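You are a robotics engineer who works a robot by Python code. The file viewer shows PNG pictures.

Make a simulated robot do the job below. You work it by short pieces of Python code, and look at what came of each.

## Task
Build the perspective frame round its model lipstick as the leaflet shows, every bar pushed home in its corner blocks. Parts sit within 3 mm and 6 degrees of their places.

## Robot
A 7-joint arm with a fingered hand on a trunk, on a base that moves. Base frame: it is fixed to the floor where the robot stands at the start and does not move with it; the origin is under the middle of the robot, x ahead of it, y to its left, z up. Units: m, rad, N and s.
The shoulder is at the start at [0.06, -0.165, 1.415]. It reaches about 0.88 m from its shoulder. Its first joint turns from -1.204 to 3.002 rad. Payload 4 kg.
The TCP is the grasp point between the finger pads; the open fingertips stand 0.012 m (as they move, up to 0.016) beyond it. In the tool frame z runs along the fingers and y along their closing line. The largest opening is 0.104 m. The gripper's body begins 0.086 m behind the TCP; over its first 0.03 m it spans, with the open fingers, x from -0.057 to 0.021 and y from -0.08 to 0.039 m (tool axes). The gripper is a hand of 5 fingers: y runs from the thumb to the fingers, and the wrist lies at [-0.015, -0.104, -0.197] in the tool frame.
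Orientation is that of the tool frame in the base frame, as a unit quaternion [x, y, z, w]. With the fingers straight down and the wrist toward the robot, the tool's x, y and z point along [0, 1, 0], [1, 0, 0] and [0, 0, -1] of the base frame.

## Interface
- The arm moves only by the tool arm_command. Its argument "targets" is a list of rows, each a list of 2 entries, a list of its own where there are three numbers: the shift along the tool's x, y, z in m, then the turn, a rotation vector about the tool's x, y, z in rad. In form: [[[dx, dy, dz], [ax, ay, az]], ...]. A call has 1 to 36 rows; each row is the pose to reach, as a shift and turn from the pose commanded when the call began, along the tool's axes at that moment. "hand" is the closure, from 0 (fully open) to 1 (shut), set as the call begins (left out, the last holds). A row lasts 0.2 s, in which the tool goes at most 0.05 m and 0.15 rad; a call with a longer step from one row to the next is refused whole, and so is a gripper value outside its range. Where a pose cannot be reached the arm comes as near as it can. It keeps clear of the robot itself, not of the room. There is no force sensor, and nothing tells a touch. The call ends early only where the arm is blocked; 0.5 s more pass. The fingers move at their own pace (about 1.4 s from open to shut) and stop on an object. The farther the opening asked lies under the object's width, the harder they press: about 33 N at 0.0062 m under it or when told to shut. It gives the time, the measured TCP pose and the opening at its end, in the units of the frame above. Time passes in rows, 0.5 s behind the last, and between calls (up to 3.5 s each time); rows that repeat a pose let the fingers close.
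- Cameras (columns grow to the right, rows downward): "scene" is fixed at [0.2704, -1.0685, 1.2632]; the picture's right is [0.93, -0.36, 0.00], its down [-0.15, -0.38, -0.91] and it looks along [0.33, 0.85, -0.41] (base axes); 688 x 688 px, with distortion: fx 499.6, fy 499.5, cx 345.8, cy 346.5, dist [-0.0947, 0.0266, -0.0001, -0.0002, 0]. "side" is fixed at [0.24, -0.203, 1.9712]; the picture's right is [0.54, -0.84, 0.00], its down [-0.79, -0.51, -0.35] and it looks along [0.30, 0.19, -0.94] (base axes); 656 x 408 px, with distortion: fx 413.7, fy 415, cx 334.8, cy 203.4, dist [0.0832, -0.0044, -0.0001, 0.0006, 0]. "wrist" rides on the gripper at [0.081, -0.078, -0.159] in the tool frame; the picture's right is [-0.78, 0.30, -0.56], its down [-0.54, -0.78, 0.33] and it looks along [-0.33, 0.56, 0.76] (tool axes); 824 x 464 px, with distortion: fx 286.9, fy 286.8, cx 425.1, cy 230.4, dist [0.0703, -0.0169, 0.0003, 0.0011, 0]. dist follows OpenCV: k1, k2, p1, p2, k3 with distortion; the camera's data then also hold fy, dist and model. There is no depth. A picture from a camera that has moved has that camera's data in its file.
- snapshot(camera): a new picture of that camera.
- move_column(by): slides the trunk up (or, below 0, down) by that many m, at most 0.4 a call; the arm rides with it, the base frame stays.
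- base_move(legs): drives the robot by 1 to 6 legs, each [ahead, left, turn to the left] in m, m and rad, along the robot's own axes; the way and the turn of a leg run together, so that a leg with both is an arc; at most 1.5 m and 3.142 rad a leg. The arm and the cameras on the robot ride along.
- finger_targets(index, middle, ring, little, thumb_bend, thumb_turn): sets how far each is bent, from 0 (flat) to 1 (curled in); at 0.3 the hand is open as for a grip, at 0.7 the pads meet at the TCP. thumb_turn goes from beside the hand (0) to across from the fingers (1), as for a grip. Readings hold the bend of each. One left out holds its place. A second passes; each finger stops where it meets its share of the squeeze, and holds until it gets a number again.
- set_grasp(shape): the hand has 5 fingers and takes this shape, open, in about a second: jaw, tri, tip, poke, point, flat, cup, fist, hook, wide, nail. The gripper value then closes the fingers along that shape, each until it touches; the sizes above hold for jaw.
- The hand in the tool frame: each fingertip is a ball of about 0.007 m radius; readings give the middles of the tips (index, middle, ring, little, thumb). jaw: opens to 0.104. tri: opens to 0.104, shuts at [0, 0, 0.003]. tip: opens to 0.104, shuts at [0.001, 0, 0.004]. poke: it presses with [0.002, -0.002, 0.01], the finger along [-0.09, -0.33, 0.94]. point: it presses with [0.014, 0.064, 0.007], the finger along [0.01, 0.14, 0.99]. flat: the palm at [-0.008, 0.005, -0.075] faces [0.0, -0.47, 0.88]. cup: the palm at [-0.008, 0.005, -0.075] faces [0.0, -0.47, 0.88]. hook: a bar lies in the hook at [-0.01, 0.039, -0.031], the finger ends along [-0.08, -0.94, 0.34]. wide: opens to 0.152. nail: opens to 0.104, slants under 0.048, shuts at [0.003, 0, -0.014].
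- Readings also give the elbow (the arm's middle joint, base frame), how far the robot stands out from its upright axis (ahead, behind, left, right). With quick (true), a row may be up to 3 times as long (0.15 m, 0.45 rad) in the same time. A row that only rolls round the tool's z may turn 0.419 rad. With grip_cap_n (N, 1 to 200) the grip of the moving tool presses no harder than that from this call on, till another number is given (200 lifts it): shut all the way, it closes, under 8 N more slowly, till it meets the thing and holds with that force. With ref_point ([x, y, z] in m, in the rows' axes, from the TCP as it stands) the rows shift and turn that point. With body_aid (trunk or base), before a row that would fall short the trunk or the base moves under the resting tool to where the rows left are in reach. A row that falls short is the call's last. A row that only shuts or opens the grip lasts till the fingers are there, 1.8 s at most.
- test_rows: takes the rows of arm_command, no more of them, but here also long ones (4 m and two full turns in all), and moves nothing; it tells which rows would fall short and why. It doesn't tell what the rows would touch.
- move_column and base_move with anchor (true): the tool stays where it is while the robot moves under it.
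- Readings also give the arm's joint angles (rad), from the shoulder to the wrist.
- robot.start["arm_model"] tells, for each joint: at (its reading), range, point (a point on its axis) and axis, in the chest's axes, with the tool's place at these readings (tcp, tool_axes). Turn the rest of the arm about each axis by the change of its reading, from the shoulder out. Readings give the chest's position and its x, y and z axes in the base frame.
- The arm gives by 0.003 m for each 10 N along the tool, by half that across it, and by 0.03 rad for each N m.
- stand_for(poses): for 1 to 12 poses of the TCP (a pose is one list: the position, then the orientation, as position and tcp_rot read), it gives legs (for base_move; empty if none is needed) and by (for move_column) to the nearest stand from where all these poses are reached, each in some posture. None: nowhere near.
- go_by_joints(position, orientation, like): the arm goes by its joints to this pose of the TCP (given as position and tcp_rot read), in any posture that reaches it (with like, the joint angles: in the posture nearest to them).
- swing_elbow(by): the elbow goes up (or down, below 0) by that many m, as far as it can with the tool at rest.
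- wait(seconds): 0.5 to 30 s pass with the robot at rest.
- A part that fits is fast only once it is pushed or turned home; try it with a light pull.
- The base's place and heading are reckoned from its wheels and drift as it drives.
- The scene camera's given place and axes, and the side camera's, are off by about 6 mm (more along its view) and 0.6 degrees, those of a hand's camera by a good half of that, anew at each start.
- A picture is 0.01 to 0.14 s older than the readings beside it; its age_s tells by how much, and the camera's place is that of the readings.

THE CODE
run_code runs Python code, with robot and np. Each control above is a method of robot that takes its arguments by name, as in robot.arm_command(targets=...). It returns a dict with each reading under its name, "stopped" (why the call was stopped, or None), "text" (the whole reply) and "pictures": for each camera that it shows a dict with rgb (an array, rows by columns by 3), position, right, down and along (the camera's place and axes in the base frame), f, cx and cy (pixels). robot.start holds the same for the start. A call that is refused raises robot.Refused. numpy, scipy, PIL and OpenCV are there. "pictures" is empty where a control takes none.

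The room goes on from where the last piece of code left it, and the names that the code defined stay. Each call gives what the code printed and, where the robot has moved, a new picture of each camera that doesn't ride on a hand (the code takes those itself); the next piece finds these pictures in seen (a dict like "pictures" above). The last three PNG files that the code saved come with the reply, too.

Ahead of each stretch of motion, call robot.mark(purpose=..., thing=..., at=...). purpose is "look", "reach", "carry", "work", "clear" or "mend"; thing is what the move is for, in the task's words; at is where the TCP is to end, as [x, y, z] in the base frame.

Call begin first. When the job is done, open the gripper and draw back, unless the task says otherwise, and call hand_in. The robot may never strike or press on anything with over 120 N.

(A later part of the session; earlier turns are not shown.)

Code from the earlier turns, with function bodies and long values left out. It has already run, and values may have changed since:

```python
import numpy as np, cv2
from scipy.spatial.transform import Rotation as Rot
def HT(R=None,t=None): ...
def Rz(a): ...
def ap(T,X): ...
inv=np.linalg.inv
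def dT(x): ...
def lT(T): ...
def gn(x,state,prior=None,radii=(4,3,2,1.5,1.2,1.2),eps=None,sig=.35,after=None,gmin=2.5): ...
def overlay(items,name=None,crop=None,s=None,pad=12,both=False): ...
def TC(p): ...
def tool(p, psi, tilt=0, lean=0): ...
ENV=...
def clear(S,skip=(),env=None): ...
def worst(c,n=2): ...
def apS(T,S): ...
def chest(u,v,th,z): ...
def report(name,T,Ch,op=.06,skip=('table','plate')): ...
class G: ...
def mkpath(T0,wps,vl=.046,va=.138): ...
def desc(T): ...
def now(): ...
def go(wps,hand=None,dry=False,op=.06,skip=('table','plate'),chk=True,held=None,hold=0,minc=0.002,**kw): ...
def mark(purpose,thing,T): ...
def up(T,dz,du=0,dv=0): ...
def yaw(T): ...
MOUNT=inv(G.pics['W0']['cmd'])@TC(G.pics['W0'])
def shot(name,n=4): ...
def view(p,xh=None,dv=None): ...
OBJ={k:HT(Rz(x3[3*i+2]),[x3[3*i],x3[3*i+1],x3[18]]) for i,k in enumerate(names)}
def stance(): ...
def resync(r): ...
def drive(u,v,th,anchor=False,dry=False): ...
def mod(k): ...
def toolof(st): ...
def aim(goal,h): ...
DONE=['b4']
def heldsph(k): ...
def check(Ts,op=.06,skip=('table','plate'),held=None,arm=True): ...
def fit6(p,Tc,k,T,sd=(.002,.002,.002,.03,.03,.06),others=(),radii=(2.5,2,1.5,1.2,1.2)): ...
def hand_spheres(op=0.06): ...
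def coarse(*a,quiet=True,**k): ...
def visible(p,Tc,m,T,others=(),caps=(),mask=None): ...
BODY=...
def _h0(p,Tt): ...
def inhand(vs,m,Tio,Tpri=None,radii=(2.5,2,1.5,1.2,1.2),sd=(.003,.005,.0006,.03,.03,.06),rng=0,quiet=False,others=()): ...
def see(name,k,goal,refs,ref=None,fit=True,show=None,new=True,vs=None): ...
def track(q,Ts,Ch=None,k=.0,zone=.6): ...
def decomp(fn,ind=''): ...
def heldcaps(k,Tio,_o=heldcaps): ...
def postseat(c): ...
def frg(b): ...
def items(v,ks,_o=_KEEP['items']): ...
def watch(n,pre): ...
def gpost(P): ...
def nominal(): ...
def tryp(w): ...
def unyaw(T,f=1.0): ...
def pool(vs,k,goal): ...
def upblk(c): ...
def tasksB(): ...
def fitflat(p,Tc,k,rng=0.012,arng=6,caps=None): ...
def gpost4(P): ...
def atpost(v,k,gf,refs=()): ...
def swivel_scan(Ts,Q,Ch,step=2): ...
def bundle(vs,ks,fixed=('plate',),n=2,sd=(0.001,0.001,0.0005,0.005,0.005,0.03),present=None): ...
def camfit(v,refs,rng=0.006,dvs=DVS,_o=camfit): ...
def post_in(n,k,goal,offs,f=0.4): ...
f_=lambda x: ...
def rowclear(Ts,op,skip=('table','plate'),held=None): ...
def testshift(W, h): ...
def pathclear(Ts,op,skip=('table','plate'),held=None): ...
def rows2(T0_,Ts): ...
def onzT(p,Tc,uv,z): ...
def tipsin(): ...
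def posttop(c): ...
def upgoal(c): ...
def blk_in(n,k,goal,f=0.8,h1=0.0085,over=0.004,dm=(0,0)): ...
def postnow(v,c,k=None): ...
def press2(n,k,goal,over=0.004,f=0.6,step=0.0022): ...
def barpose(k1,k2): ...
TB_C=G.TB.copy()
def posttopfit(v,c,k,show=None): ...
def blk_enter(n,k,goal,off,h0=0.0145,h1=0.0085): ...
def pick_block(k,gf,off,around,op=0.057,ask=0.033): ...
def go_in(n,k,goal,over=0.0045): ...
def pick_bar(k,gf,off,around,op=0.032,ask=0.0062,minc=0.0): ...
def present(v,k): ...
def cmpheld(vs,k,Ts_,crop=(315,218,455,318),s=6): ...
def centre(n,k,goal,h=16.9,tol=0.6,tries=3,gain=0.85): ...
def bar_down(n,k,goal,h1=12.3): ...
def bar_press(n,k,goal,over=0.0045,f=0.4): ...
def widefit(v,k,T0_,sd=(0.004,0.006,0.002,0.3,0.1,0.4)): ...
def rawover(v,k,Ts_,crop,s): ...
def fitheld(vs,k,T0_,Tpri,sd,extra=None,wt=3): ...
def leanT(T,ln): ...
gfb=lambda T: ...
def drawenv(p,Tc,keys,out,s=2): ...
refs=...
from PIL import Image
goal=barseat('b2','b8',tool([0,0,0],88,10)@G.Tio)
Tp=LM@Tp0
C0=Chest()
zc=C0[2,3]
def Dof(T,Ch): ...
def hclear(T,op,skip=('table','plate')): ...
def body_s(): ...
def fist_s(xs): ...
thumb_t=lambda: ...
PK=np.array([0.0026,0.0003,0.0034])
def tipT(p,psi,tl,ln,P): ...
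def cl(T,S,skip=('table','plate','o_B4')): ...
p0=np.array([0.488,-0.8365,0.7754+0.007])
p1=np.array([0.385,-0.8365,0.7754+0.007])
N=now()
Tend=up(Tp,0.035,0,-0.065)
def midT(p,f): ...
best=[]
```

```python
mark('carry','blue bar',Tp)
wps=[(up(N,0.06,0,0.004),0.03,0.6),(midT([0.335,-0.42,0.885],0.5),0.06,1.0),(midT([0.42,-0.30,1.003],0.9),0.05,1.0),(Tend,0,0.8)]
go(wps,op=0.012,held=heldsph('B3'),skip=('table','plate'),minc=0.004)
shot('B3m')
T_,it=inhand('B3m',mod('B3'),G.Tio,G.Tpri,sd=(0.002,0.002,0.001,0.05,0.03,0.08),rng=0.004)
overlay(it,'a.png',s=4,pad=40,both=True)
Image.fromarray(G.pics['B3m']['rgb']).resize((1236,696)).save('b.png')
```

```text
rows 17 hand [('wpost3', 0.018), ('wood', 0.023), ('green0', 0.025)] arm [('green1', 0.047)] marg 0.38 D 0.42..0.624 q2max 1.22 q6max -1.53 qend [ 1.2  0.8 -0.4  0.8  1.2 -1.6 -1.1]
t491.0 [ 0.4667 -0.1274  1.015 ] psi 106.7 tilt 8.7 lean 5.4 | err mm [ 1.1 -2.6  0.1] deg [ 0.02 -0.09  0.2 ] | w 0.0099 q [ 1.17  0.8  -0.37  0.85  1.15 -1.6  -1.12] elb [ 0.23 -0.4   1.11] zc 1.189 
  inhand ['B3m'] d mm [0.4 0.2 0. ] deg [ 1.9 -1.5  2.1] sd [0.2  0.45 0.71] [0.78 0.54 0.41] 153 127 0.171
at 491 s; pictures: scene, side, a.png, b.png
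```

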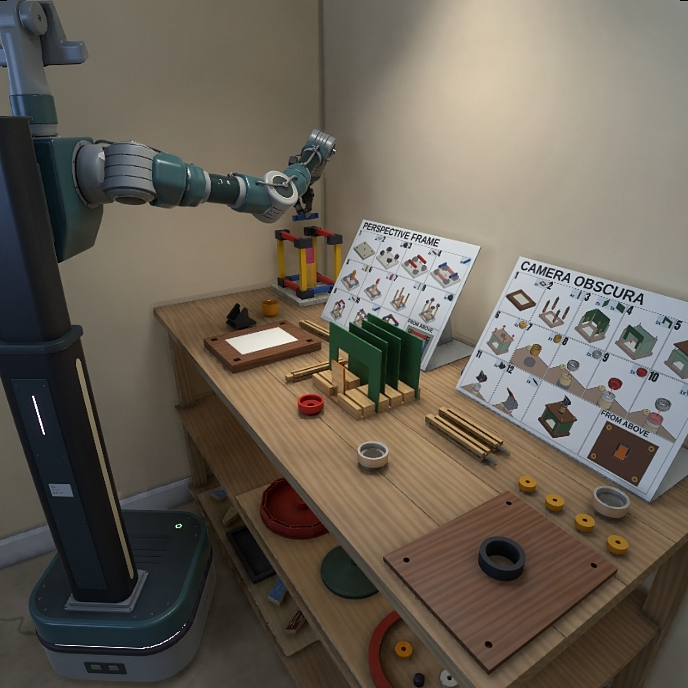

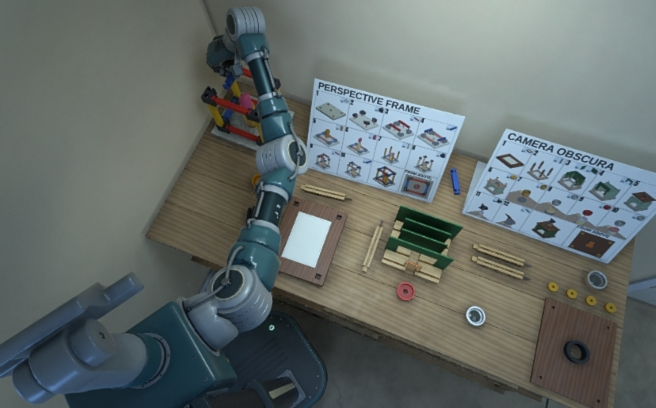

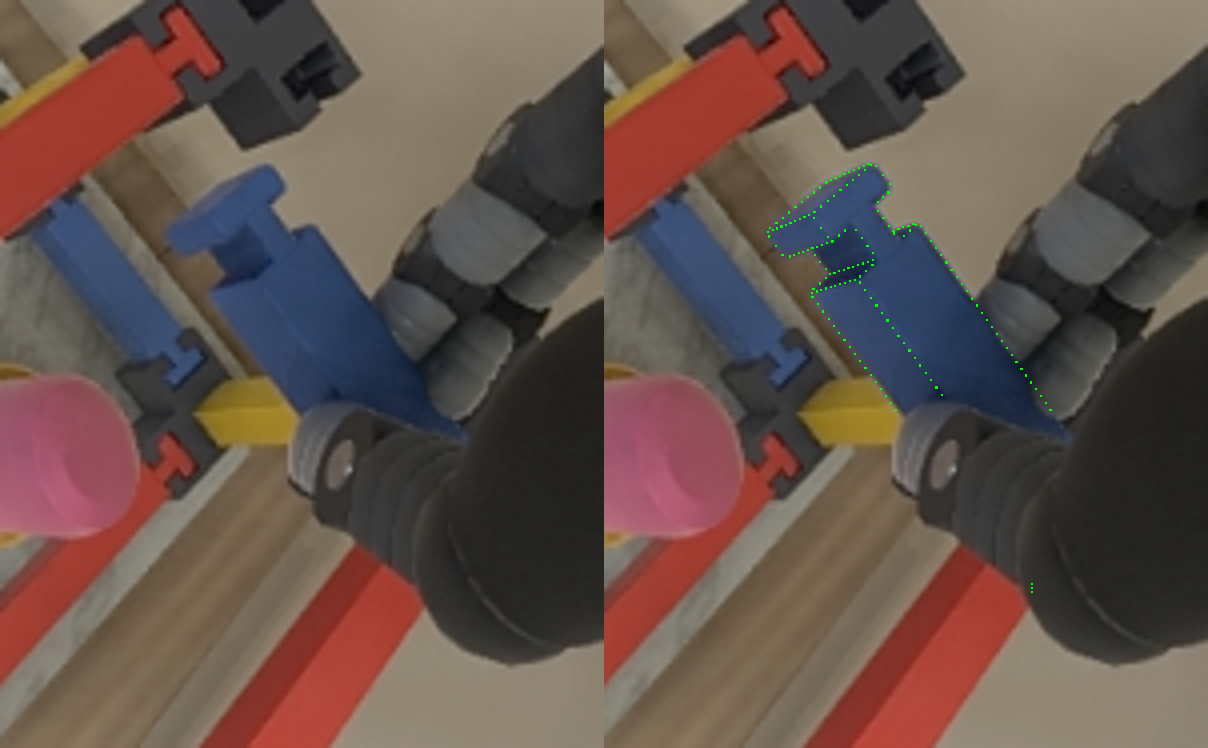

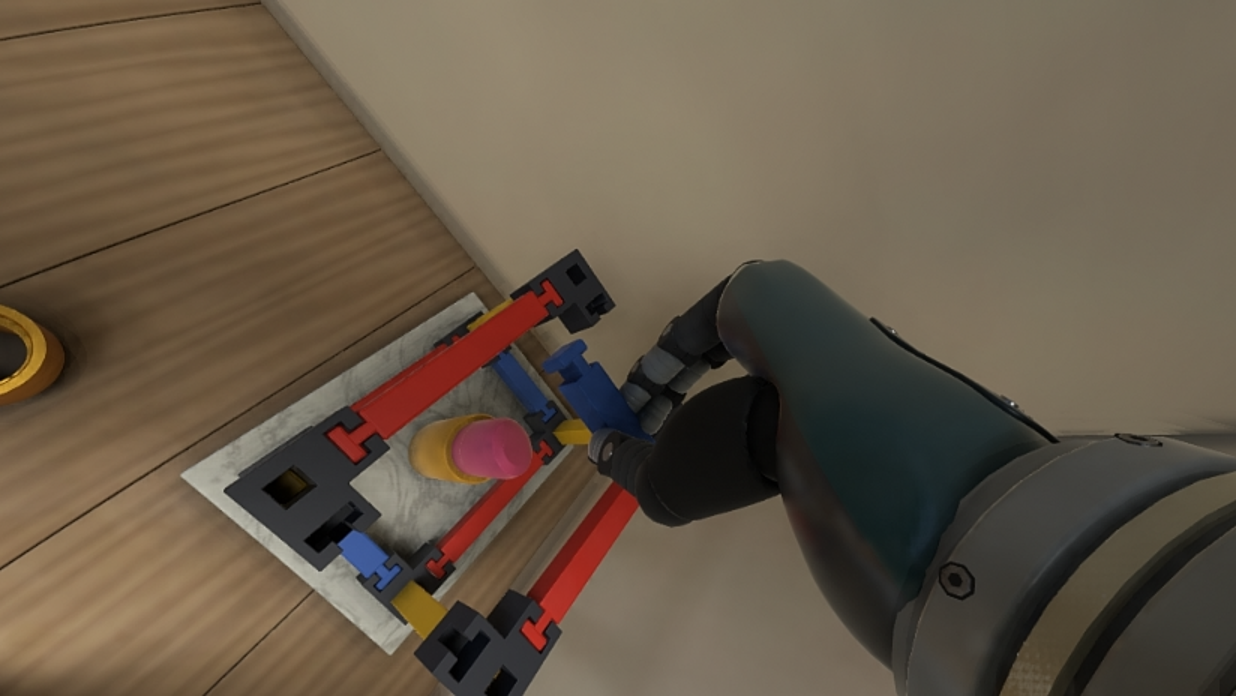

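```python
G.TB=TB_C.copy(); G.pics['B3m']['TB']=TB_C.copy()
G.sd=(0.001,0.001,0.00015,0.01,0.006,0.03)
see('B3m','B3',goal,refs,new=False)
print(desc(G.Tt), stance())
Tpl=up(goal,0.024)@inv(G.Tio)
print(worst(clear(apS(up(G.Tt,0,0,0.05),hand_spheres(0.012)),('table','plate')),3))
print(decomp(resync))
```

```text
B3m part-goal [ -2.65 -68.31  56.75] [-0.03 -0.58 -1.28] | tool-cmd [-1.83 -3.24 -2.13] | inhand [0.5 0.1 0. ] [ 0.5 -0.3  1.5] 117/175
    ends near [ -2.6 -67.4  56.4] far [ -2.7 -69.2  57.1]
[ 0.4703 -0.1277  1.0127] psi 106.4 tilt 8.7 lean 5.3 (np.float64(-0.25462024573258213), np.float64(-0.42514722490431345), np.float64(57.799231992139596))
[('wallL', 0.036), ('o_b2y', 0.044), ('o_b8', 0.05)]
def resync (r) : G.r=r; G.cmd=pose(r); note(r); return None
None
at 491 s; pictures: none, as the robot has not moved
```

```python
mark('carry','blue bar',up(now(),0,0,0.05))
u0,v0,th0=stance()
r=drive(u0,v0+0.052,th0)
p=shot('B3n')
st=camfit('B3n',refs,rng=0.012)
print(desc(toolof(st)),desc(now()))
print(decomp(camfit)); print(decomp(toolof))
```

```text
leg [0.044 0.028 0.   ]
stance [-0.254 -0.374 57.729] [0.0515, 0.0656, 1.235]
t492.6 [ 0.4724 -0.0739  1.0152] psi 106.4 tilt 8.7 lean 5.3 | err mm [0. 0. 0.] deg [0. 0. 0.] | w 0.0099 q [ 1.17  0.8  -0.37  0.86  1.15 -1.6  -1.12] elb [ 0.24 -0.35  1.11] zc 1.190 
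[ 0.4698 -0.0756  1.0125] psi 106.4 tilt 8.7 lean 5.3 [ 0.4724 -0.0739  1.0152] psi 106.4 tilt 8.7 lean 5.3
def camfit (v, refs, rng=0.006, dvs=(0.003, 0.003, 0.002, 0.004, 0.004, 0.005), _o=<function camfit at 0x7f894bb22660>) : BEFORE_WITH; contextlib.redirect_stdout(io.StringIO()); !SWAP; _o(v,refs,rng,dvs)(None,None,None); return ?; PUSH_EXC_INFO; WITH_EXCEPT_START; if ? TRUE->L136; L136:; POP_EXCEPT; return None; !COPY; POP_EXCEPT
None
def toolof (st) : return (st[0]['Tc']@inv((MOUNT@dT(G.xh))))
None
at 493 s; pictures: scene, side
```

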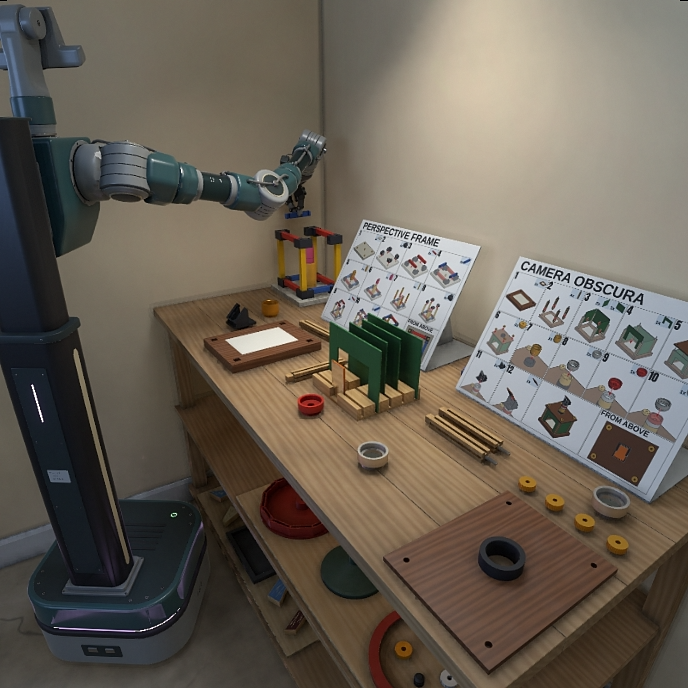

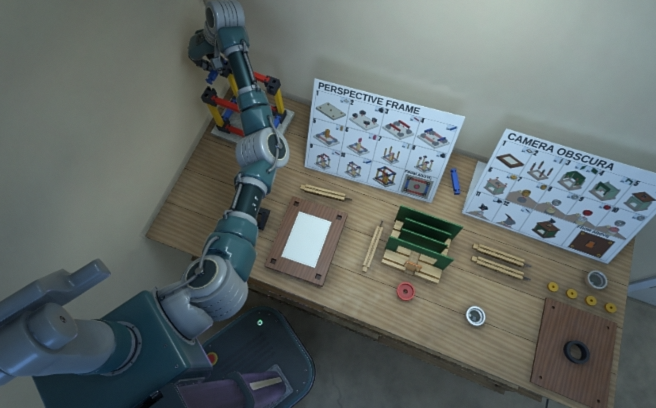

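```python
print(decomp(cmpheld)); print(decomp(aim)); print(decomp(fitheld))
G.sd=(0.001,0.001,0.0004,0.03,0.01,0.05)
see('B3n','B3',goal,refs,new=False,vs=['B3m'])
Ta=G.Tio.copy()
cmpheld(['B3f','B3m','B3n'],'B3',[G.Tpri,Ta,Ta])
```

```text
def cmpheld (vs, k, Ts_, crop=(315, 218, 455, 318), s=6) : ims=[]; L28:; for in zip(vs,Ts_) (end L416); _=it; v=_0; T_=_1; p=G.pics[v]; overlay([dict(p=p,Tc=(MOUNT@dT(G.xh)),m=mod(k),T=T_,caps=_h0(p,np.eye(4)),mask=BODY,others=())],'t.png',crop=crop,s=s,both=False); ims.append(np.array(Image.open('t.png').convert('RGB'))); ->L28; L416:; zip(vs,Ts_); IMPORT_NAME; os=None; os.remove('t.png'); Image.fromarray(np.hstack(ims)).save('a.png'); return None
None
def aim (goal, h) : Tw=(up(goal,h)@inv(G.Tio)); N=now(); return HT(((Tw[(:3,:3)]@G.Tt[(:3,:3)].T)@N[(:3,:3)]),((Tw[(:3,3)]-G.Tt[(:3,3)])+N[(:3,3)]))
None
def fitheld (vs, k, T0_, Tpri, sd, extra=None, wt=3) : Tc=(MOUNT@dT(G.xh)); L86:; for in vs (end L276); v=it; append dict(p=G.pics[v],Tc=Tc,m=mod(k),caps=_h0(G.pics[v],np.eye(4)),mask=BODY,others=()); ->L86; L276:; vs; v=v; base=[]; if extra NONE->L414; L308:; for in vs (end L400); v=it; append dict(p=G.pics[v],Tc=Tc,m=mod(k),caps=[],mask=extra,others=(),wt=wt); ->L308; L400:; vs; v=v; base=(base+=[]); L414:; f=<<lambda>>; _=gn(lT((T0_@inv(Tpri))),f,prior=<<lambda>>,radii=(2.5, 2, 1.5, 1.2, 1.2),gmin=1.2); x=_0; info=_1; print(vs,np.round((x[:3]*1000),2),np.round(np.degrees(x[3:]),2),'sd',np.round((info['sd'][:3]*1000),2),np.round(np.degrees(info['sd'][3:]),2),info['inl'],info['N']); return ((dT(x)@Tpri),f(x)); !SWAP; !SWAP; v=?; !SWAP; !SWAP; v=?
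   def <lambda> ('x',) : L18:; for in base (end L72); b=it; append dict(b,T=(dT(x)@Tpri)); ->L18; L72:; base; b=b; return []; !SWAP; !SWAP; b=?
   def <lambda> ('x',) : return (x/np.array(sd))
None
  B3n part-goal [ -2.79 -16.15  56.32] [-0.76 -1.53 -1.67] | tool-cmd [-2.52 -1.72 -2.73] | inhand [0.4 0.3 0.2] [ 1.5 -1.   1.8] 242/350
    ends near [ -2.7 -15.   55.3] far [ -2.9 -17.3  57.4]
at 493 s; pictures: none, as the robot has not moved
```

View /tmp/a.png

```text
The path /tmp/a.png does not exist. Please provide a valid path.
```

```python
import os
print(os.getcwd())
cmpheld(['B3f','B3m','B3n'],'B3',[G.Tpri,Ta,Ta],crop=(350,215,450,310),s=6)
Image.open('a.png').save('b.png')
ims=[np.array(Image.fromarray(G.pics[v]['rgb']).crop((350,215,450,310)).resize((600,570),Image.BICUBIC)) for v in ('B3f','B3m','B3n')]
Image.fromarray(np.hstack(ims)).save('c.png')
```

```text
/workdir/runs/start0
at 493 s; pictures: a.png, b.png, c.png
```

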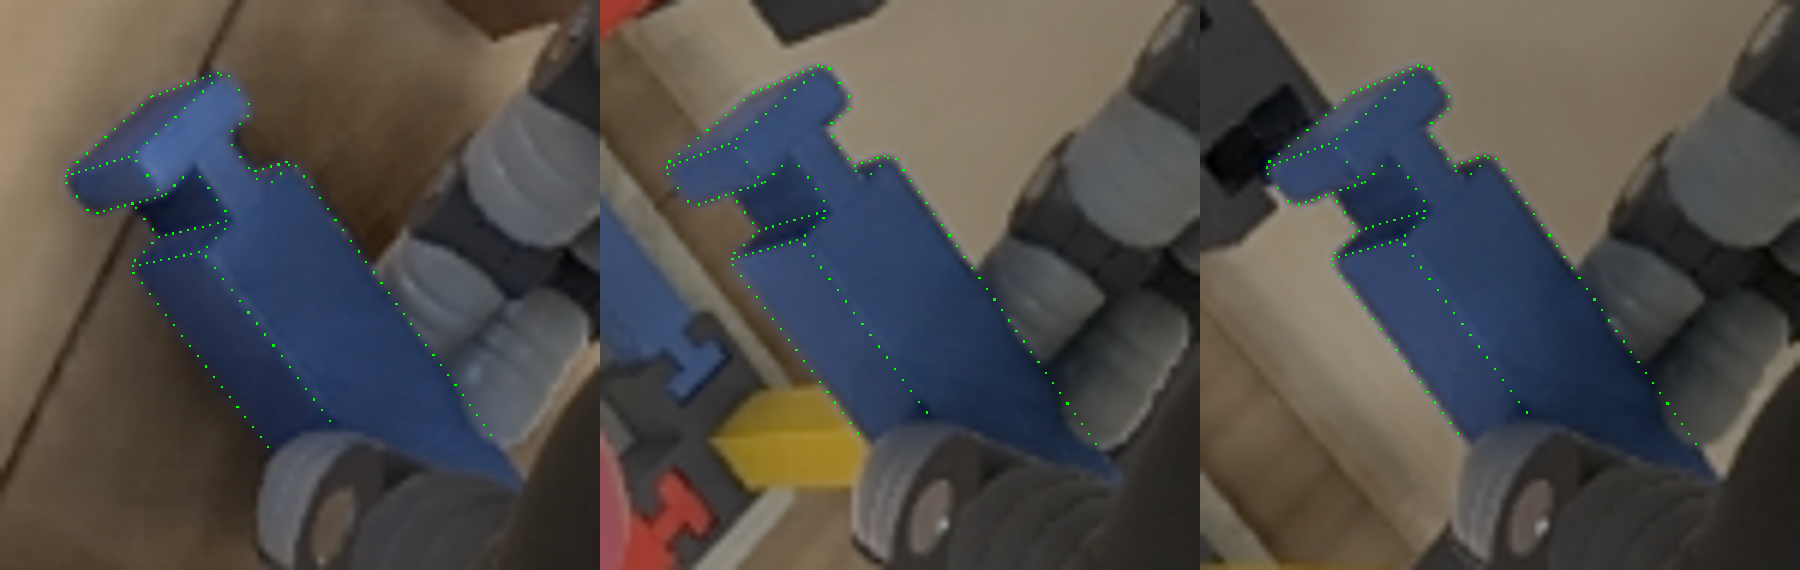

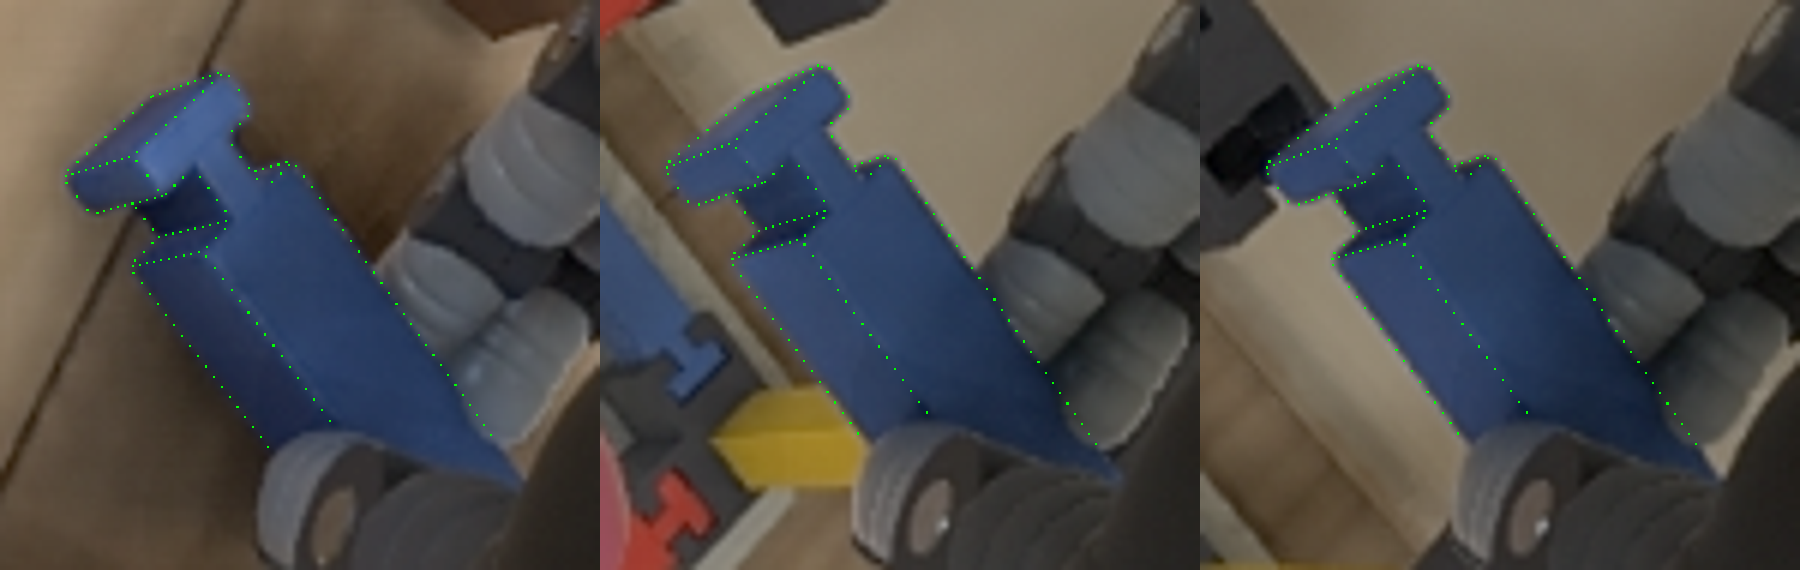

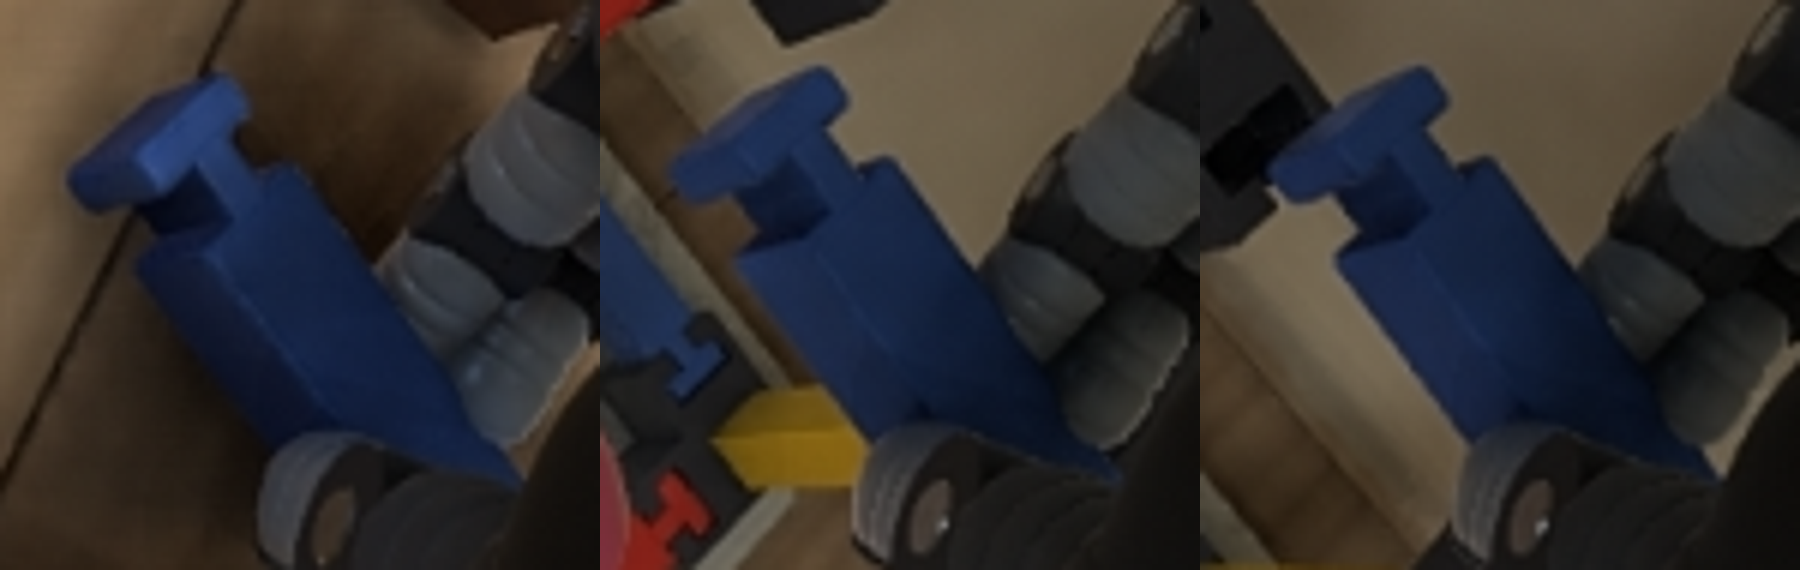

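```python
x=lT(G.Tpri@inv(np.eye(4)))
# original prior: bar on the table as seen in the grasp picture
pg=G.pics['B3g']; pf=G.pics['B3f']
print([k for k in pg.keys()])
Torig=dT(-np.array([-0.0009,0.0005,-0.001,0,0,0]))@G.Tpri   # rough
Ttool_g=G.Tg  # planned
Tw_f=G.Tpri
# tool pose at grasp (from atgrasp) is not kept; rebuild from OBJ['B3'] and the to-go residual
Tt_g=G.Tg@inv(dT(np.array([0.0005,-0.0003,0.0005,0.0017,0.0035,-0.005])))
Wb=Tt_g@G.Tpri
print('bar in world by wide fit',np.round(Wb[:3,3],4),np.round(np.degrees(Rot.from_matrix(Wb[:3,:3]).as_euler('xyz')),2),'table top pos',OBJ['B3'][:3,3])
Tc=MOUNT@dT(G.xh)
def fit_on_table(v,Tt,k,T0w):
    p=G.pics[v]
    f=lambda x:[dict(p=p,Tc=Tc,m=mod(k),caps=_h0(p,np.eye(4)),mask=BODY,others=(),T=inv(Tt)@HT(Rz(yaw(T0w)+x[2]),[T0w[0,3]+x[0],T0w[1,3]+x[1],0.7754+x[3]]))]
    x,info=gn(np.zeros(4),f,prior=lambda x:x/(0.003,0.003,5,0.0002),radii=(2.5,2,1.5,1.2,1.2))
    print(np.round(x,4),info['inl'],info['N'],info['med'])
    return f(x)[0]['T']
Tf=fit_on_table('B3f',Tt_g,'B3',Wb)
d=lT(Tf@inv(G.Tpri)); print(np.round(d[:3]*1000,2),np.round(np.degrees(d[3:]),2))
Tn,it=fitheld(['B3m','B3n'],'B3',Ta,Tf,(0.001,0.001,0.0002,0.02,0.008,0.04))
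Tn2,it=fitheld(['B3m','B3n'],'B3',Ta,Tf,(0.003,0.003,0.003,0.05,0.05,0.05))
cmpheld(['B3f','B3m','B3n'],'B3',[Tf,Tn,Tn2],crop=(350,215,450,310),s=6)
```

```text
['position', 'right', 'down', 'along', 'f', 'cx', 'cy', 'fy', 'dist', 'model', 'age_s', 'rgb', 'name', 'cmd', 'meas', 'tips', 'w', 'TB', 'q', 'shape', '_g2.0', '_g1.0', '_f']
bar in world by wide fit [ 0.2738 -0.6081  0.7764] [  2.48  -1.04 -19.02] table top pos [ 0.2739 -0.609   0.7754]
[ 0.0005  0.0008  0.6686 -0.    ] 118 174 0.194
[-0.19  0.8   1.09] [ 1.88  1.7  -1.1 ]
['B3m', 'B3n'] [0.39 0.16 0.12] [ 0.47 -1.32  2.1 ] sd [0.08 0.16 0.19] [0.55 0.3  0.27] 221 344
['B3m', 'B3n'] [ 0.45 -0.01 -0.18] [-0.11 -2.89  2.84] sd [0.21 0.47 0.76] [0.6  0.47 0.33] 237 340
at 493 s; pictures: a.png
```

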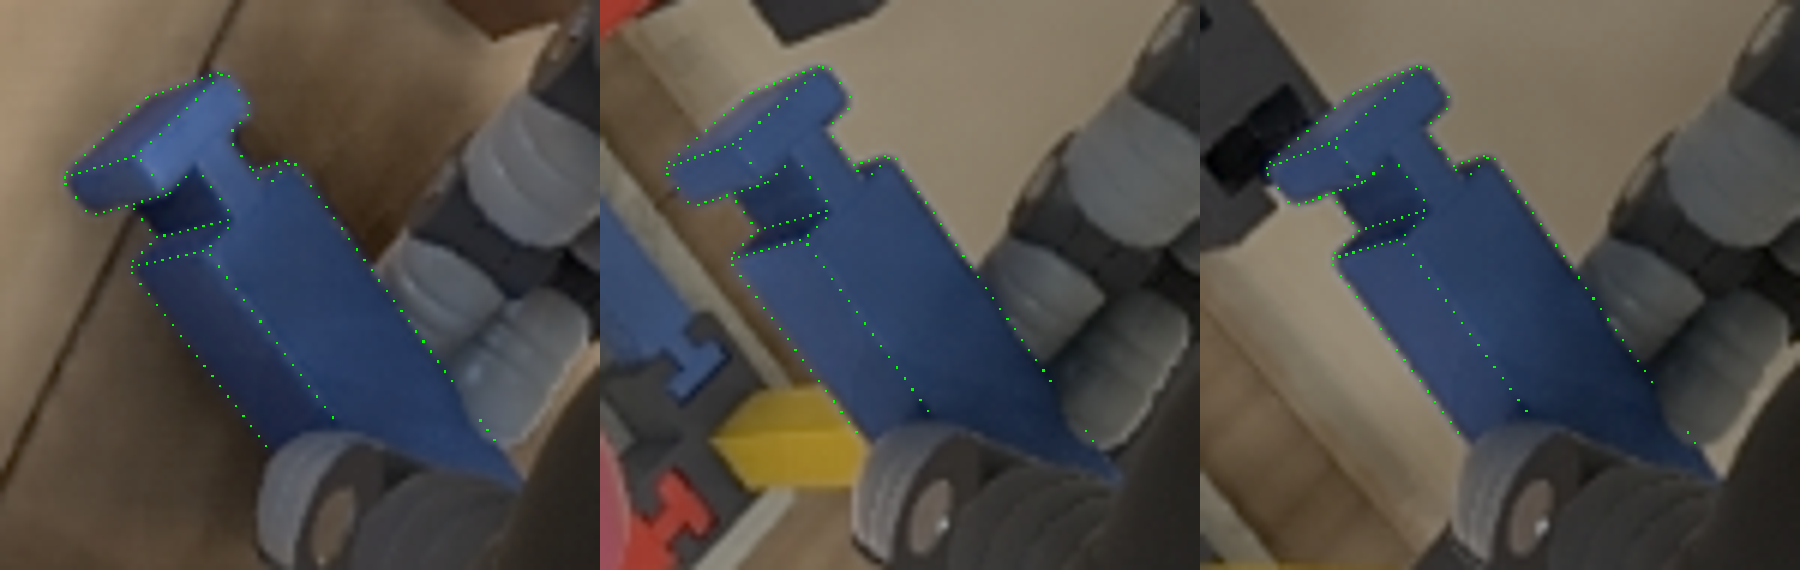

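```python
for f in (shot,view,items,overlay): print(decomp(f)); print()
print([k for k in vars(G).keys()])
ims=[]
acc=[]
for i in range(4):
    s=robot.snapshot(camera='scene')['pictures']['scene']; acc.append(s['rgb'].astype(float))
sc=dict(s); sc['rgb']=np.mean(acc,0).astype(np.uint8)
Image.fromarray(sc['rgb']).crop((255,180,365,310)).resize((880,1040),Image.BICUBIC).save('a.png')
```

```text
def shot (name, n=4) : L34:; for in range(n) (end L94); i=it; append robot.snapshot(camera='wrist')['pictures']['wrist']; ->L34; L94:; range(n); ps=[]; i=i; p=dict(ps[-1]); L204:; for in ps (end L260); q=it; append q['rgb'].astype(float); ->L204; L260:; ps; q=q; p['rgb']=np.clip((np.mean([],0)+0.5),0,255).astype('uint8'); p.update(name=name,cmd=G.cmd.copy(),meas=G.meas.copy(),tips=np.array(G.r['fingertips']),w=G.r['gripper_width'],TB=G.TB.copy(),q=G.q.copy(),shape=G.r['shape']); G.pics[name]=p; return p; !SWAP; !SWAP; i=?; !SWAP; !SWAP; q=?
None

def view (p, xh=None, dv=None) : Tt=((inv(p['TB'])@TC(p))@inv(MOUNT)); if dv NONE->L120; Tt=(Tt@dT(dv)); L120:; if xh NOT_NONE->L198; return (Tt,((Tt@MOUNT)@dT(G.xh))); L198:; return (?,(?@?(?,xh)))
None

def items (v, ks, _o=<function items at 0x7f894bc76840>) : it=_o(v,ks); L22:; for in it (end L212); s=it; L50:; for in DONE (end L134); j=it; if (j not in ks) TRUE->L70; ->L50; L70:; if (j!=s['k']) TRUE->L90; ->L50; L90:; append (mod(j),OBJ[j]); ->L50; L134:; DONE; ex=[]; j=j; s['others']=(list(s.get('others',()))+ex); ->L22; L212:; it; return it; !SWAP; !SWAP; j=?
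None

def overlay (items, name=None, crop=None, s=None, pad=12, both=False) : p=items[0]['p']; L30:; for in items (end L190); i=it; append visible(p,i['Tc'],i['m'],i['T'],i.get('others',()),i.get('caps',()),i.get('mask'))[1]; ->L30; L190:; items; U=[]; i=i; A=np.concatenate(U); _=p['rgb'].shape[:2]; H=_0; W=_1; if crop NOT_NONE->L638; crop=(int(max(0,(A[(:,0)].min()-pad))),int(max(0,(A[(:,1)].min()-pad))),int(min(W,(A[(:,0)].max()+pad))),int(min(H,(A[(:,1)].max()+pad)))); L638:; if s NOT_NONE->L772; if both FALSE->L694; ->L696; L694:; L696:; s=None(1,int,None(min,None(700,(1300/(crop[2]-crop[0])),(900/(crop[3]-crop[1]))))); L772:; g=(255*((np.asarray(p['rgb'])/255.0)**0.7)).astype('uint8'); im=Image.fromarray(g).crop(crop); im=im.resize((int((im.width*s)),int((im.height*s))),Image.BICUBIC); raw=im.copy(); d=ImageDraw.Draw(im); L1194:; for in enumerate(U) (end L1356); _=it; k=_0; u=_1; L1234:; for in (((u-crop[:2])+0.5)*s) (end L1348); a=it; d.rectangle([(a[0]-0.6),(a[1]-0.6),(a[0]+0.6),(a[1]+0.6)],fill=((0, 255, 0), (0, 255, 255), (255, 0, 255), (255, 255, 255))[(k%4)]); ->L1234; L1348:; (((u-crop[:2])+0.5)*s); ->L1194; L1356:; enumerate(U); if both FALSE->L1542; im=Image.fromarray(np.hstack([np.array(raw),np.array(im)])); L1542:; if name FALSE->L1590; im.save(name); L1590:; return im; !SWAP; max; !SWAP; i=?
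None

['__module__', '__firstlineno__', '__static_attributes__', '__dict__', '__weakref__', '__doc__', 'TB', 'log', 'pics', 'cmd', 'r', 'meas', 'q', 'tr', 'xh', 'zt', 'Tio', 'Tt', 'Tpri', 'sd', 'ref', 'crop', 'cs', 'off', 'off0', 'Tg', 'shape', 'cotxt', 'info', 'st', 'span', 'ih', 'tc', 'Tio0', 'px']
at 493 s; pictures: a.png
```

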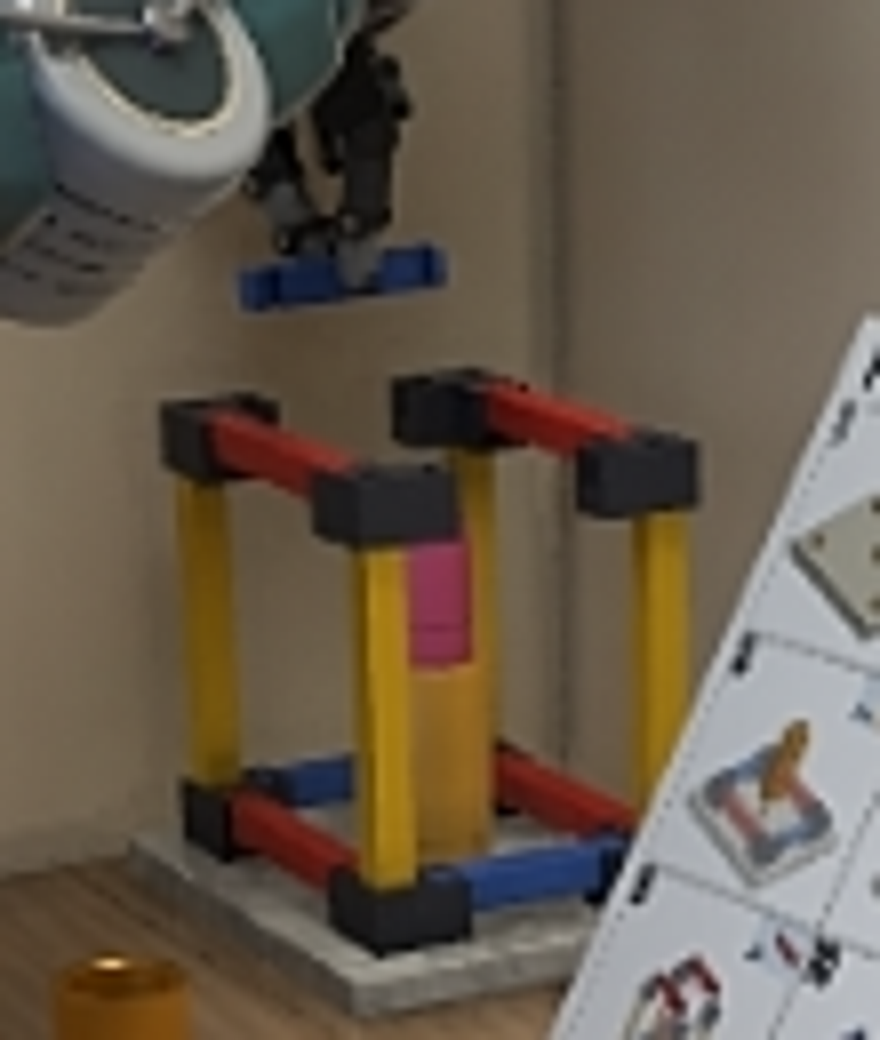

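```python
print(decomp(gn)); print(decomp(TC)); print(decomp(visible)); print(decomp(coarse))
Tcs=inv(G.TB)@TC(sc)
def sitems(p,Tc,ks): return [dict(p=p,Tc=Tc,m=mod(k),T=OBJ[k],caps=[],mask=None,others=[(mod(j),OBJ[j]) for j in DONE if j!=k]) for k in ks]
overlay(sitems(sc,Tcs,['plate','Y1','Y2','Y3','Y4','b7','b8','b3','b2','R3','R4']),'a.png',crop=(255,180,365,310),s=6)
```

```text
def gn (x, state, prior=None, radii=(4, 3, 2, 1.5, 1.2, 1.2), eps=None, sig=0.35, after=None, gmin=2.5) : x=np.array(x,float); if eps NOT_NONE->L128; ->L130; L128:; L130:; eps=eps; L136:; for in radii (end L1770); r=it; if after FALSE->L174; after(x); L174:; st=state(x); ob=[]; L198:; for in st (end L550); s=it; _=visible(s['p'],s['Tc'],s['m'],s['T'],s.get('others',()),s.get('caps',()),s.get('mask')); S=_0; uv=_1; t=_2; if (len(S)==0) FALSE->L430; ob.append(None); ->L198; L430:; _=measure(s['p'],uv,t,r,gmin); q=_0; n=_1; w=_2; ob.append((S,q,n,(w*s.get('wt',1)))); ->L198; L550:; st; rr=<rr>; L614:; for in ob (end L644); o=it; if o NOT_NONE->L630; ->L614; L630:; append o[3]; ->L614; L644:; ob; o=o; w0=np.concatenate([]); e=rr(x); L760:; for in range(len(x)) (end L886); i=it; append ((rr((x+(np.eye(len(x))[i]*eps[i])))-e)/eps[i]); ->L760; L886:; range(len(x)); i=i; J=np.stack([],1); if prior FALSE->L1164; pe=prior(x); L1018:; for in range(len(x)) (end L1144); i=it; append ((prior((x+(np.eye(len(x))[i]*eps[i])))-pe)/eps[i]); ->L1018; L1144:; range(len(x)); i=i; PJ=np.stack([],1); L1164:; dx=np.zeros(len(x)); L1248:; for in range(8) (end L1750); it=it; ee=(e+(J@dx)); c=max(0.35,(r*0.3)); w=(((w0/(1+((ee/c)**2)))/(sig**2))/3); A=(J.T@(J*w[(:,None)])); b=(J.T@(w*e)); if prior FALSE->L1518; A=(A+(PJ.T@PJ)); b=(b+(PJ.T@pe)); L1518:; dx=-np.linalg.solve(((A+(1e-09*np.diag(np.diag(A))))+(1e-12*np.eye(len(x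)))),b); ->L1248; L1750:; range(8); x=(x+dx); ->L136; L1770:; radii; ee=(e+(J@dx)); g=(w0>0); if after FALSE->L1830; after(x); L1830:; return (x,dict(n=int(g.sum()),N=len(g),inl=int((g&(abs(ee)<0.5)).sum()),med=round(float(np.median(abs(ee[g]))),3),sd=np.sqrt(np.diag(np.linalg.pinv(A))))); !SWAP; np.full(len(x),1e-05); !SWAP; o=?; !SWAP; !SWAP; i=?; !SWAP; !SWAP; i=?
   def rr ('x',) : out=[]; L44:; for in zip(state(x),ob) (end L310); _=it; s=_0; o=_1; if o NOT_NONE->L64; ->L44; L64:; X=(o[0]@s.get('v',s['m'].v)); out.append(((cproj(s['p'],ap((inv(s['Tc'])@s['T']),X))-o[1])*o[2]).sum(1)); ->L44; L310:; zip(state(x),ob); return np.concatenate(out)
None
def TC (p) : return HT(camR(p),p['position'])
None
def visible (p, Tc, m, T, others=(), caps=(), mask=None) : c=ap(inv(T),Tc[(:3,3)]); _=m.samples(c); S=_0; D=_1; X=(S@m.v); ok=~m.hides(X,c); Xw=ap(T,X); if ('rr' in m.names) FALSE->L1032; if (getattr(m,'_gs',None) is not m.S) FALSE->L320; _edge_normals(m); m._gs=m.S; L320:; g=np.zeros_like(X); g[:len(m.G)]=m.G; d=(c-X); n=np.cross(D,d); n=(n/=(np.linalg.norm(n,axis=1)[(:,None)]+1e-12)); n=(n*=np.sign((n*g).sum(1))[(:,None)]); sil=((n*g)>=-1e-09).all(1); n=np.where(sil[(:,None)],n,(g/np.sqrt(2))); S=S.copy(); S[(:,:,m.names.index('rr'))]=(S[(:,:,m.names.index('rr'))]+=(((n-g)*(abs(g).sum(1)>0)[(:,None)])/1000)); X=(S@m.v); L1032:; L1036:; for in others (end L1172); _=it; m2=_0; T2=_1; Ti=inv(T2); ok=(ok&=~m2.hides(ap(Ti,Xw),ap(Ti,Tc[(:3,3)]))); ->L1036; L1172:; others; if len(caps) FALSE->L1254; ok=(ok&=~caps_hide(Xw,Tc[(:3,3)],caps)); L1254:; M=(inv(Tc)@T); Xc=ap(M,X); uv=cproj(p,Xc); _=p['rgb'].shape[:2]; H=_0; W=_1; ok=(ok&=((((((Xc[(:,2)]>0.02)&(uv[(:,0)]>4))&(uv[(:,0)]<(W-5)))&(uv[(:,1)]>4))&(uv[(:,1)]<(H-5)))&(((Xc[(:,0)]**2)+(Xc[(:,1)]**2))<(3.2*(Xc[(:,2)]**2))))); if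 mask NONE->L1884; ok=(ok&=~mask[(np.clip(uv[(:,1)].round().astype(int),0,(H-1)),np.clip(uv[(:,0)].round().astype(int),0,(W-1)))]); L1884:; t=(cproj(p,ap(M,(X+(D*0.0005))))-uv); t=(t/=(np.linalg.norm(t,axis=1)[(:,None)]+1e-12)); return (S[ok],uv[ok],t[ok])
None
def coarse (*a, quiet=True, **k) : IMPORT_NAME; io=None; IMPORT_NAME; contextlib=None; BEFORE_WITH; o=contextlib.redirect_stdout(io.StringIO()); D=_co(*a,**{}|k); 0(None,None,None); L120:; G.cotxt=o.getvalue(); return D; PUSH_EXC_INFO; WITH_EXCEPT_START; if 0 TRUE->L192; L192:; POP_EXCEPT; ->L120; !COPY; POP_EXCEPT
None
at 493 s; pictures: a.png
```

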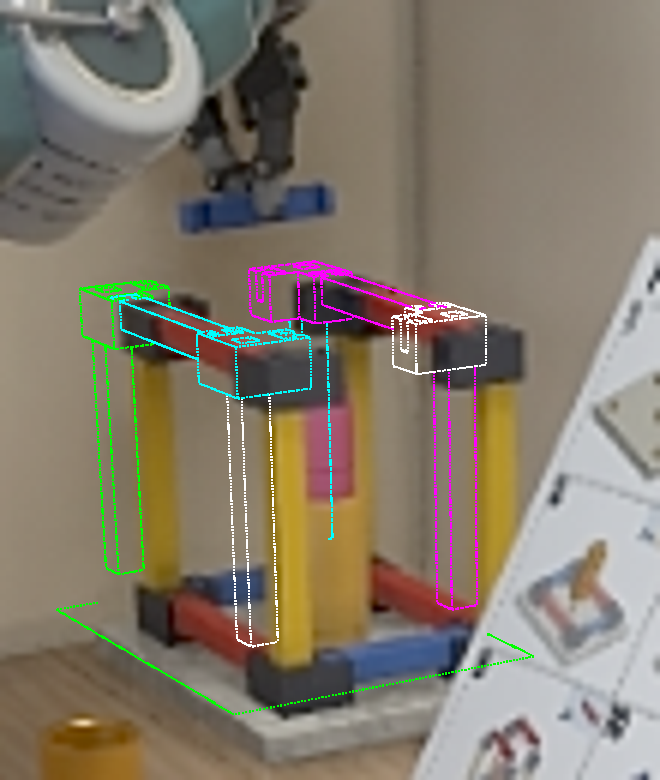

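```python
ks=['Y1','Y2','Y3','Y4','b7','b8','b3','b2','R3','R4','R1','R2','b1','b4','b5','b6']
def camsc(p,Tc0,x0=None):
    f=lambda x: sitems(p,Tc0@dT(x),ks)
    x=np.zeros(6) if x0 is None else x0
    x,info=gn(x,f,prior=lambda x:x/(0.02,0.02,0.02,0.03,0.03,0.03),radii=(2.5,2,1.5,1.2,1.2))
    print(np.round(x,4),info['inl'],info['N'],info['med'])
    return Tc0@dT(x)
Tcs2=camsc(sc,Tcs,np.array([0,0,0,2.2/500,-6.8/500,0]))
see('B3n','B3',goal,refs,new=False,fit=False)
Ttn=G.Tt.copy()
def joint(Tin,Tpri,sd,vs,sp,Tcsx,Tt,k,wt=1.0):
    Tcw=MOUNT@dT(G.xh)
    base=[dict(p=G.pics[v],Tc=Tcw,m=mod(k),caps=_h0(G.pics[v],np.eye(4)),mask=BODY,others=()) for v in vs]
    caps=[(np.array(ap(Tt,np.array([0,-0.014,0.004]))),np.array(ap(Tt,np.array([0,-0.02,-0.03]))),0.011)]
    def f(x):
        T=dT(x[:6])@Tpri
        return [dict(b,T=T) for b in base]+[dict(p=sp,Tc=Tcsx@dT([0,0,0,x[6],x[7],0]),m=mod(k),T=Tt@T,caps=caps,mask=None,others=(),wt=wt)]
    x,info=gn(np.r_[lT(Tin@inv(Tpri)),0,0],f,prior=lambda x:x/np.r_[sd,0.0006,0.0006],radii=(2,1.5,1.2,1.2,1.0),gmin=1.2)
    print(np.round(x[:3]*1000,2),np.round(np.degrees(x[3:6]),2),np.round(x[6:]*500,2),'sd',np.round(info['sd'][:3]*1000,2),np.round(np.degrees(info['sd'][3:6]),2),info['inl'],info['N'])
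    return dT(x[:6])@Tpri,f(x)
print(_h0(G.pics['B3n'],np.eye(4))[0])
Tj,itj=joint(Tn2,Tf,(0.003,0.003,0.001,0.05,0.05,0.05),['B3m','B3n'],sc,Tcs2,Ttn,'B3')
Ts_,its=joint(Tn,Tf,(0.003,0.003,0.001,0.05,0.05,0.05),[],sc,Tcs2,Ttn,'B3')
overlay(sitems(sc,Tcs2,ks)+[itj[-1]],'a.png',crop=(265,195,350,310),s=8,both=True)
```

```text
[ 0.0327 -0.0074  0.0241  0.0045 -0.0322 -0.014 ] 2624 3861 0.196
  B3n part-goal [ -2.79 -16.15  56.32] [-0.76 -1.53 -1.67] | tool-cmd [-2.52 -1.72 -2.73] | inhand [0.4 0.3 0.2] [ 1.5 -1.   1.8] 242/350
    ends near [ -2.7 -15.   55.3] far [ -2.9 -17.3  57.4]
(array([0.0013, 0.0143, 0.0039]), array([ 0.0013,  0.0277, -0.008 ]), 0.0072)
[ 0.39  0.11 -0.05] [ 0.22 -2.91  2.8 ] [ 0.05 -0.17] sd [0.15 0.34 0.52] [0.57 0.32 0.27] 435 609
[ 0.49 -0.57  0.17] [ 3.32 -2.12  0.95] [ 0.05 -0.01] sd [1.98 2.15 0.76] [1.55 0.59 1.28] 208 268
at 493 s; pictures: a.png
```

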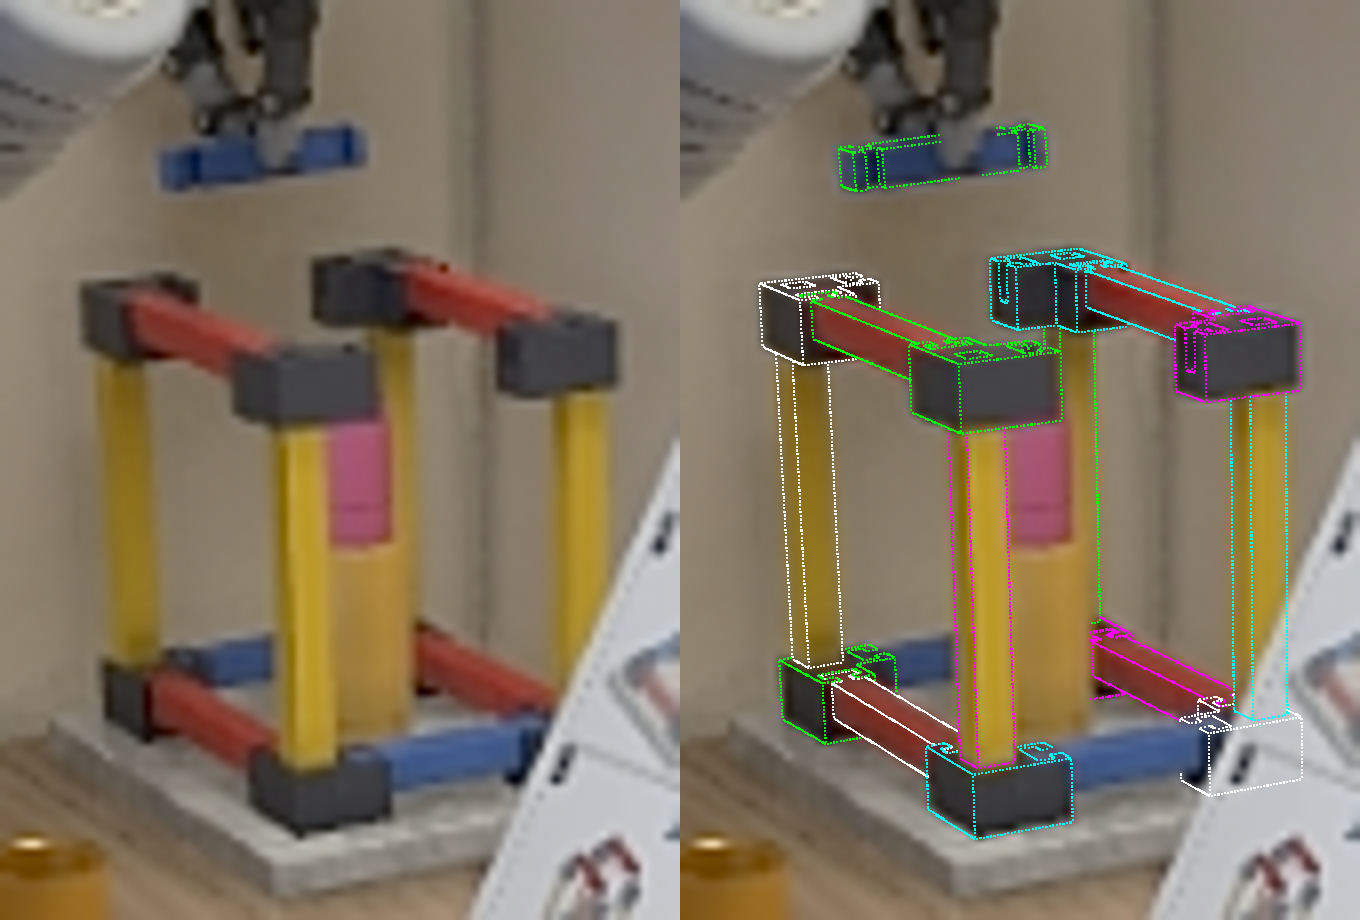

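```python
G.Tio=Tj.copy(); G.Tpri=Tj.copy()
print(decomp(bundle)); print(decomp(fit6))
for v in ('B3m','B3n'):
    G.pics[v]['held']=heldcaps('B3',G.Tio)
st=camfit('B3n',refs); overlay(st,'a.png',crop=(100,100,560,464),s=3)
```

```text
def bundle (vs, ks, fixed=('plate',), n=2, sd=(0.001, 0.001, 0.0005, 0.005, 0.005, 0.03), present=None) : L30:; for in range(n) (end L820); it_=it; its=[]; tot=[0,0]; L54:; for in vs (end L414); v=it; L98:; for in (list(fixed)+ks) (end L146); k=it; if present NONE->L138; if present(v,k) TRUE->L138; ->L98; L138:; append k; ->L98; L146:; (list(fixed)+ks); rf=[]; k=k; BEFORE_WITH; contextlib.redirect_stdout(io.StringIO()); st=camfit(v,rf,dvs=DVS); vs(None,None,None); L282:; its=(its+=st); tot[0]=(tot[0]+=G.info['inl']); tot[1]=(tot[1]+=G.info['N']); ->L54; L414:; range(n); print('pass',it_,tot); L446:; for in ks (end L790); k=it; L466:; for in its (end L500); s=it; if (s['k']==k) TRUE->L492; ->L466; L492:; append s; ->L466; L500:; its; s=s; it=[]; T=OBJ[k].copy(); _=gn(np.zeros(6),<<lambda>>,prior=<<lambda>>,radii=(2, 1.5, 1.2, 1.2),gmin=1.5); x=_0; info=_1; OBJ[k]=(T@dT(x)); if (it_==(n-1)) TRUE->L700; L700:; append info['inl']; append info['N']; CALL_INTRINSIC_1; print(*['  ',k]+rel(T,OBJ[k]),**{'end':';'}); ->L446; L790:; ks; print(); ->L30; L820:; return None; !SWAP; !SWAP; k=?; PUSH_EXC_INFO; WITH_EXCEPT_START; if ? TRUE->L854; L854:; POP_EXCEPT; ->L282; !COPY; POP_EXCEPT; !SWAP; !SWAP; s=?; PUSH_EXC_INFO; CHECK_EXC_MATCH; if ValueError FALSE->L908; POP_EXCEPT; ->L446; L908:; !COPY; POP_EXCEPT
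   def <lambda> ('x',) : L18:; for in it (end L72); s=it; append dict(s,T=(T@dT(x))); ->L18; L72:; it; s=s; return []; !SWAP; !SWAP; s=?
   def <lambda> ('x',) : return (x/np.array(sd))
None
def fit6 (p, Tc, k, T, sd=(0.002, 0.002, 0.002, 0.03, 0.03, 0.06), others=(), radii=(2.5, 2, 1.5, 1.2, 1.2)) : cp=hcaps(p,(Tc@inv((MOUNT@dT(G.xh))))); f=<<lambda>>; _=gn(np.zeros(6),f,prior=<<lambda>>,radii=radii,gmin=1.5); x=_0; info=_1; append 'sd'; append np.round((info['sd'][:3]*1000),2); append info['n']; append info['inl']; CALL_INTRINSIC_1; print(*['  fit6',k]+rel(T,(T@dT(x))),**); return ((T@dT(x)),f(x))
   def <lambda> ('x',) : return [dict(p=p,Tc=Tc,m=mod(k),T=(T@dT(x)),caps=cp,mask=BODY,others=others)]
   def <lambda> ('x',) : return (x/np.array(sd))
None
at 493 s; pictures: a.png
```

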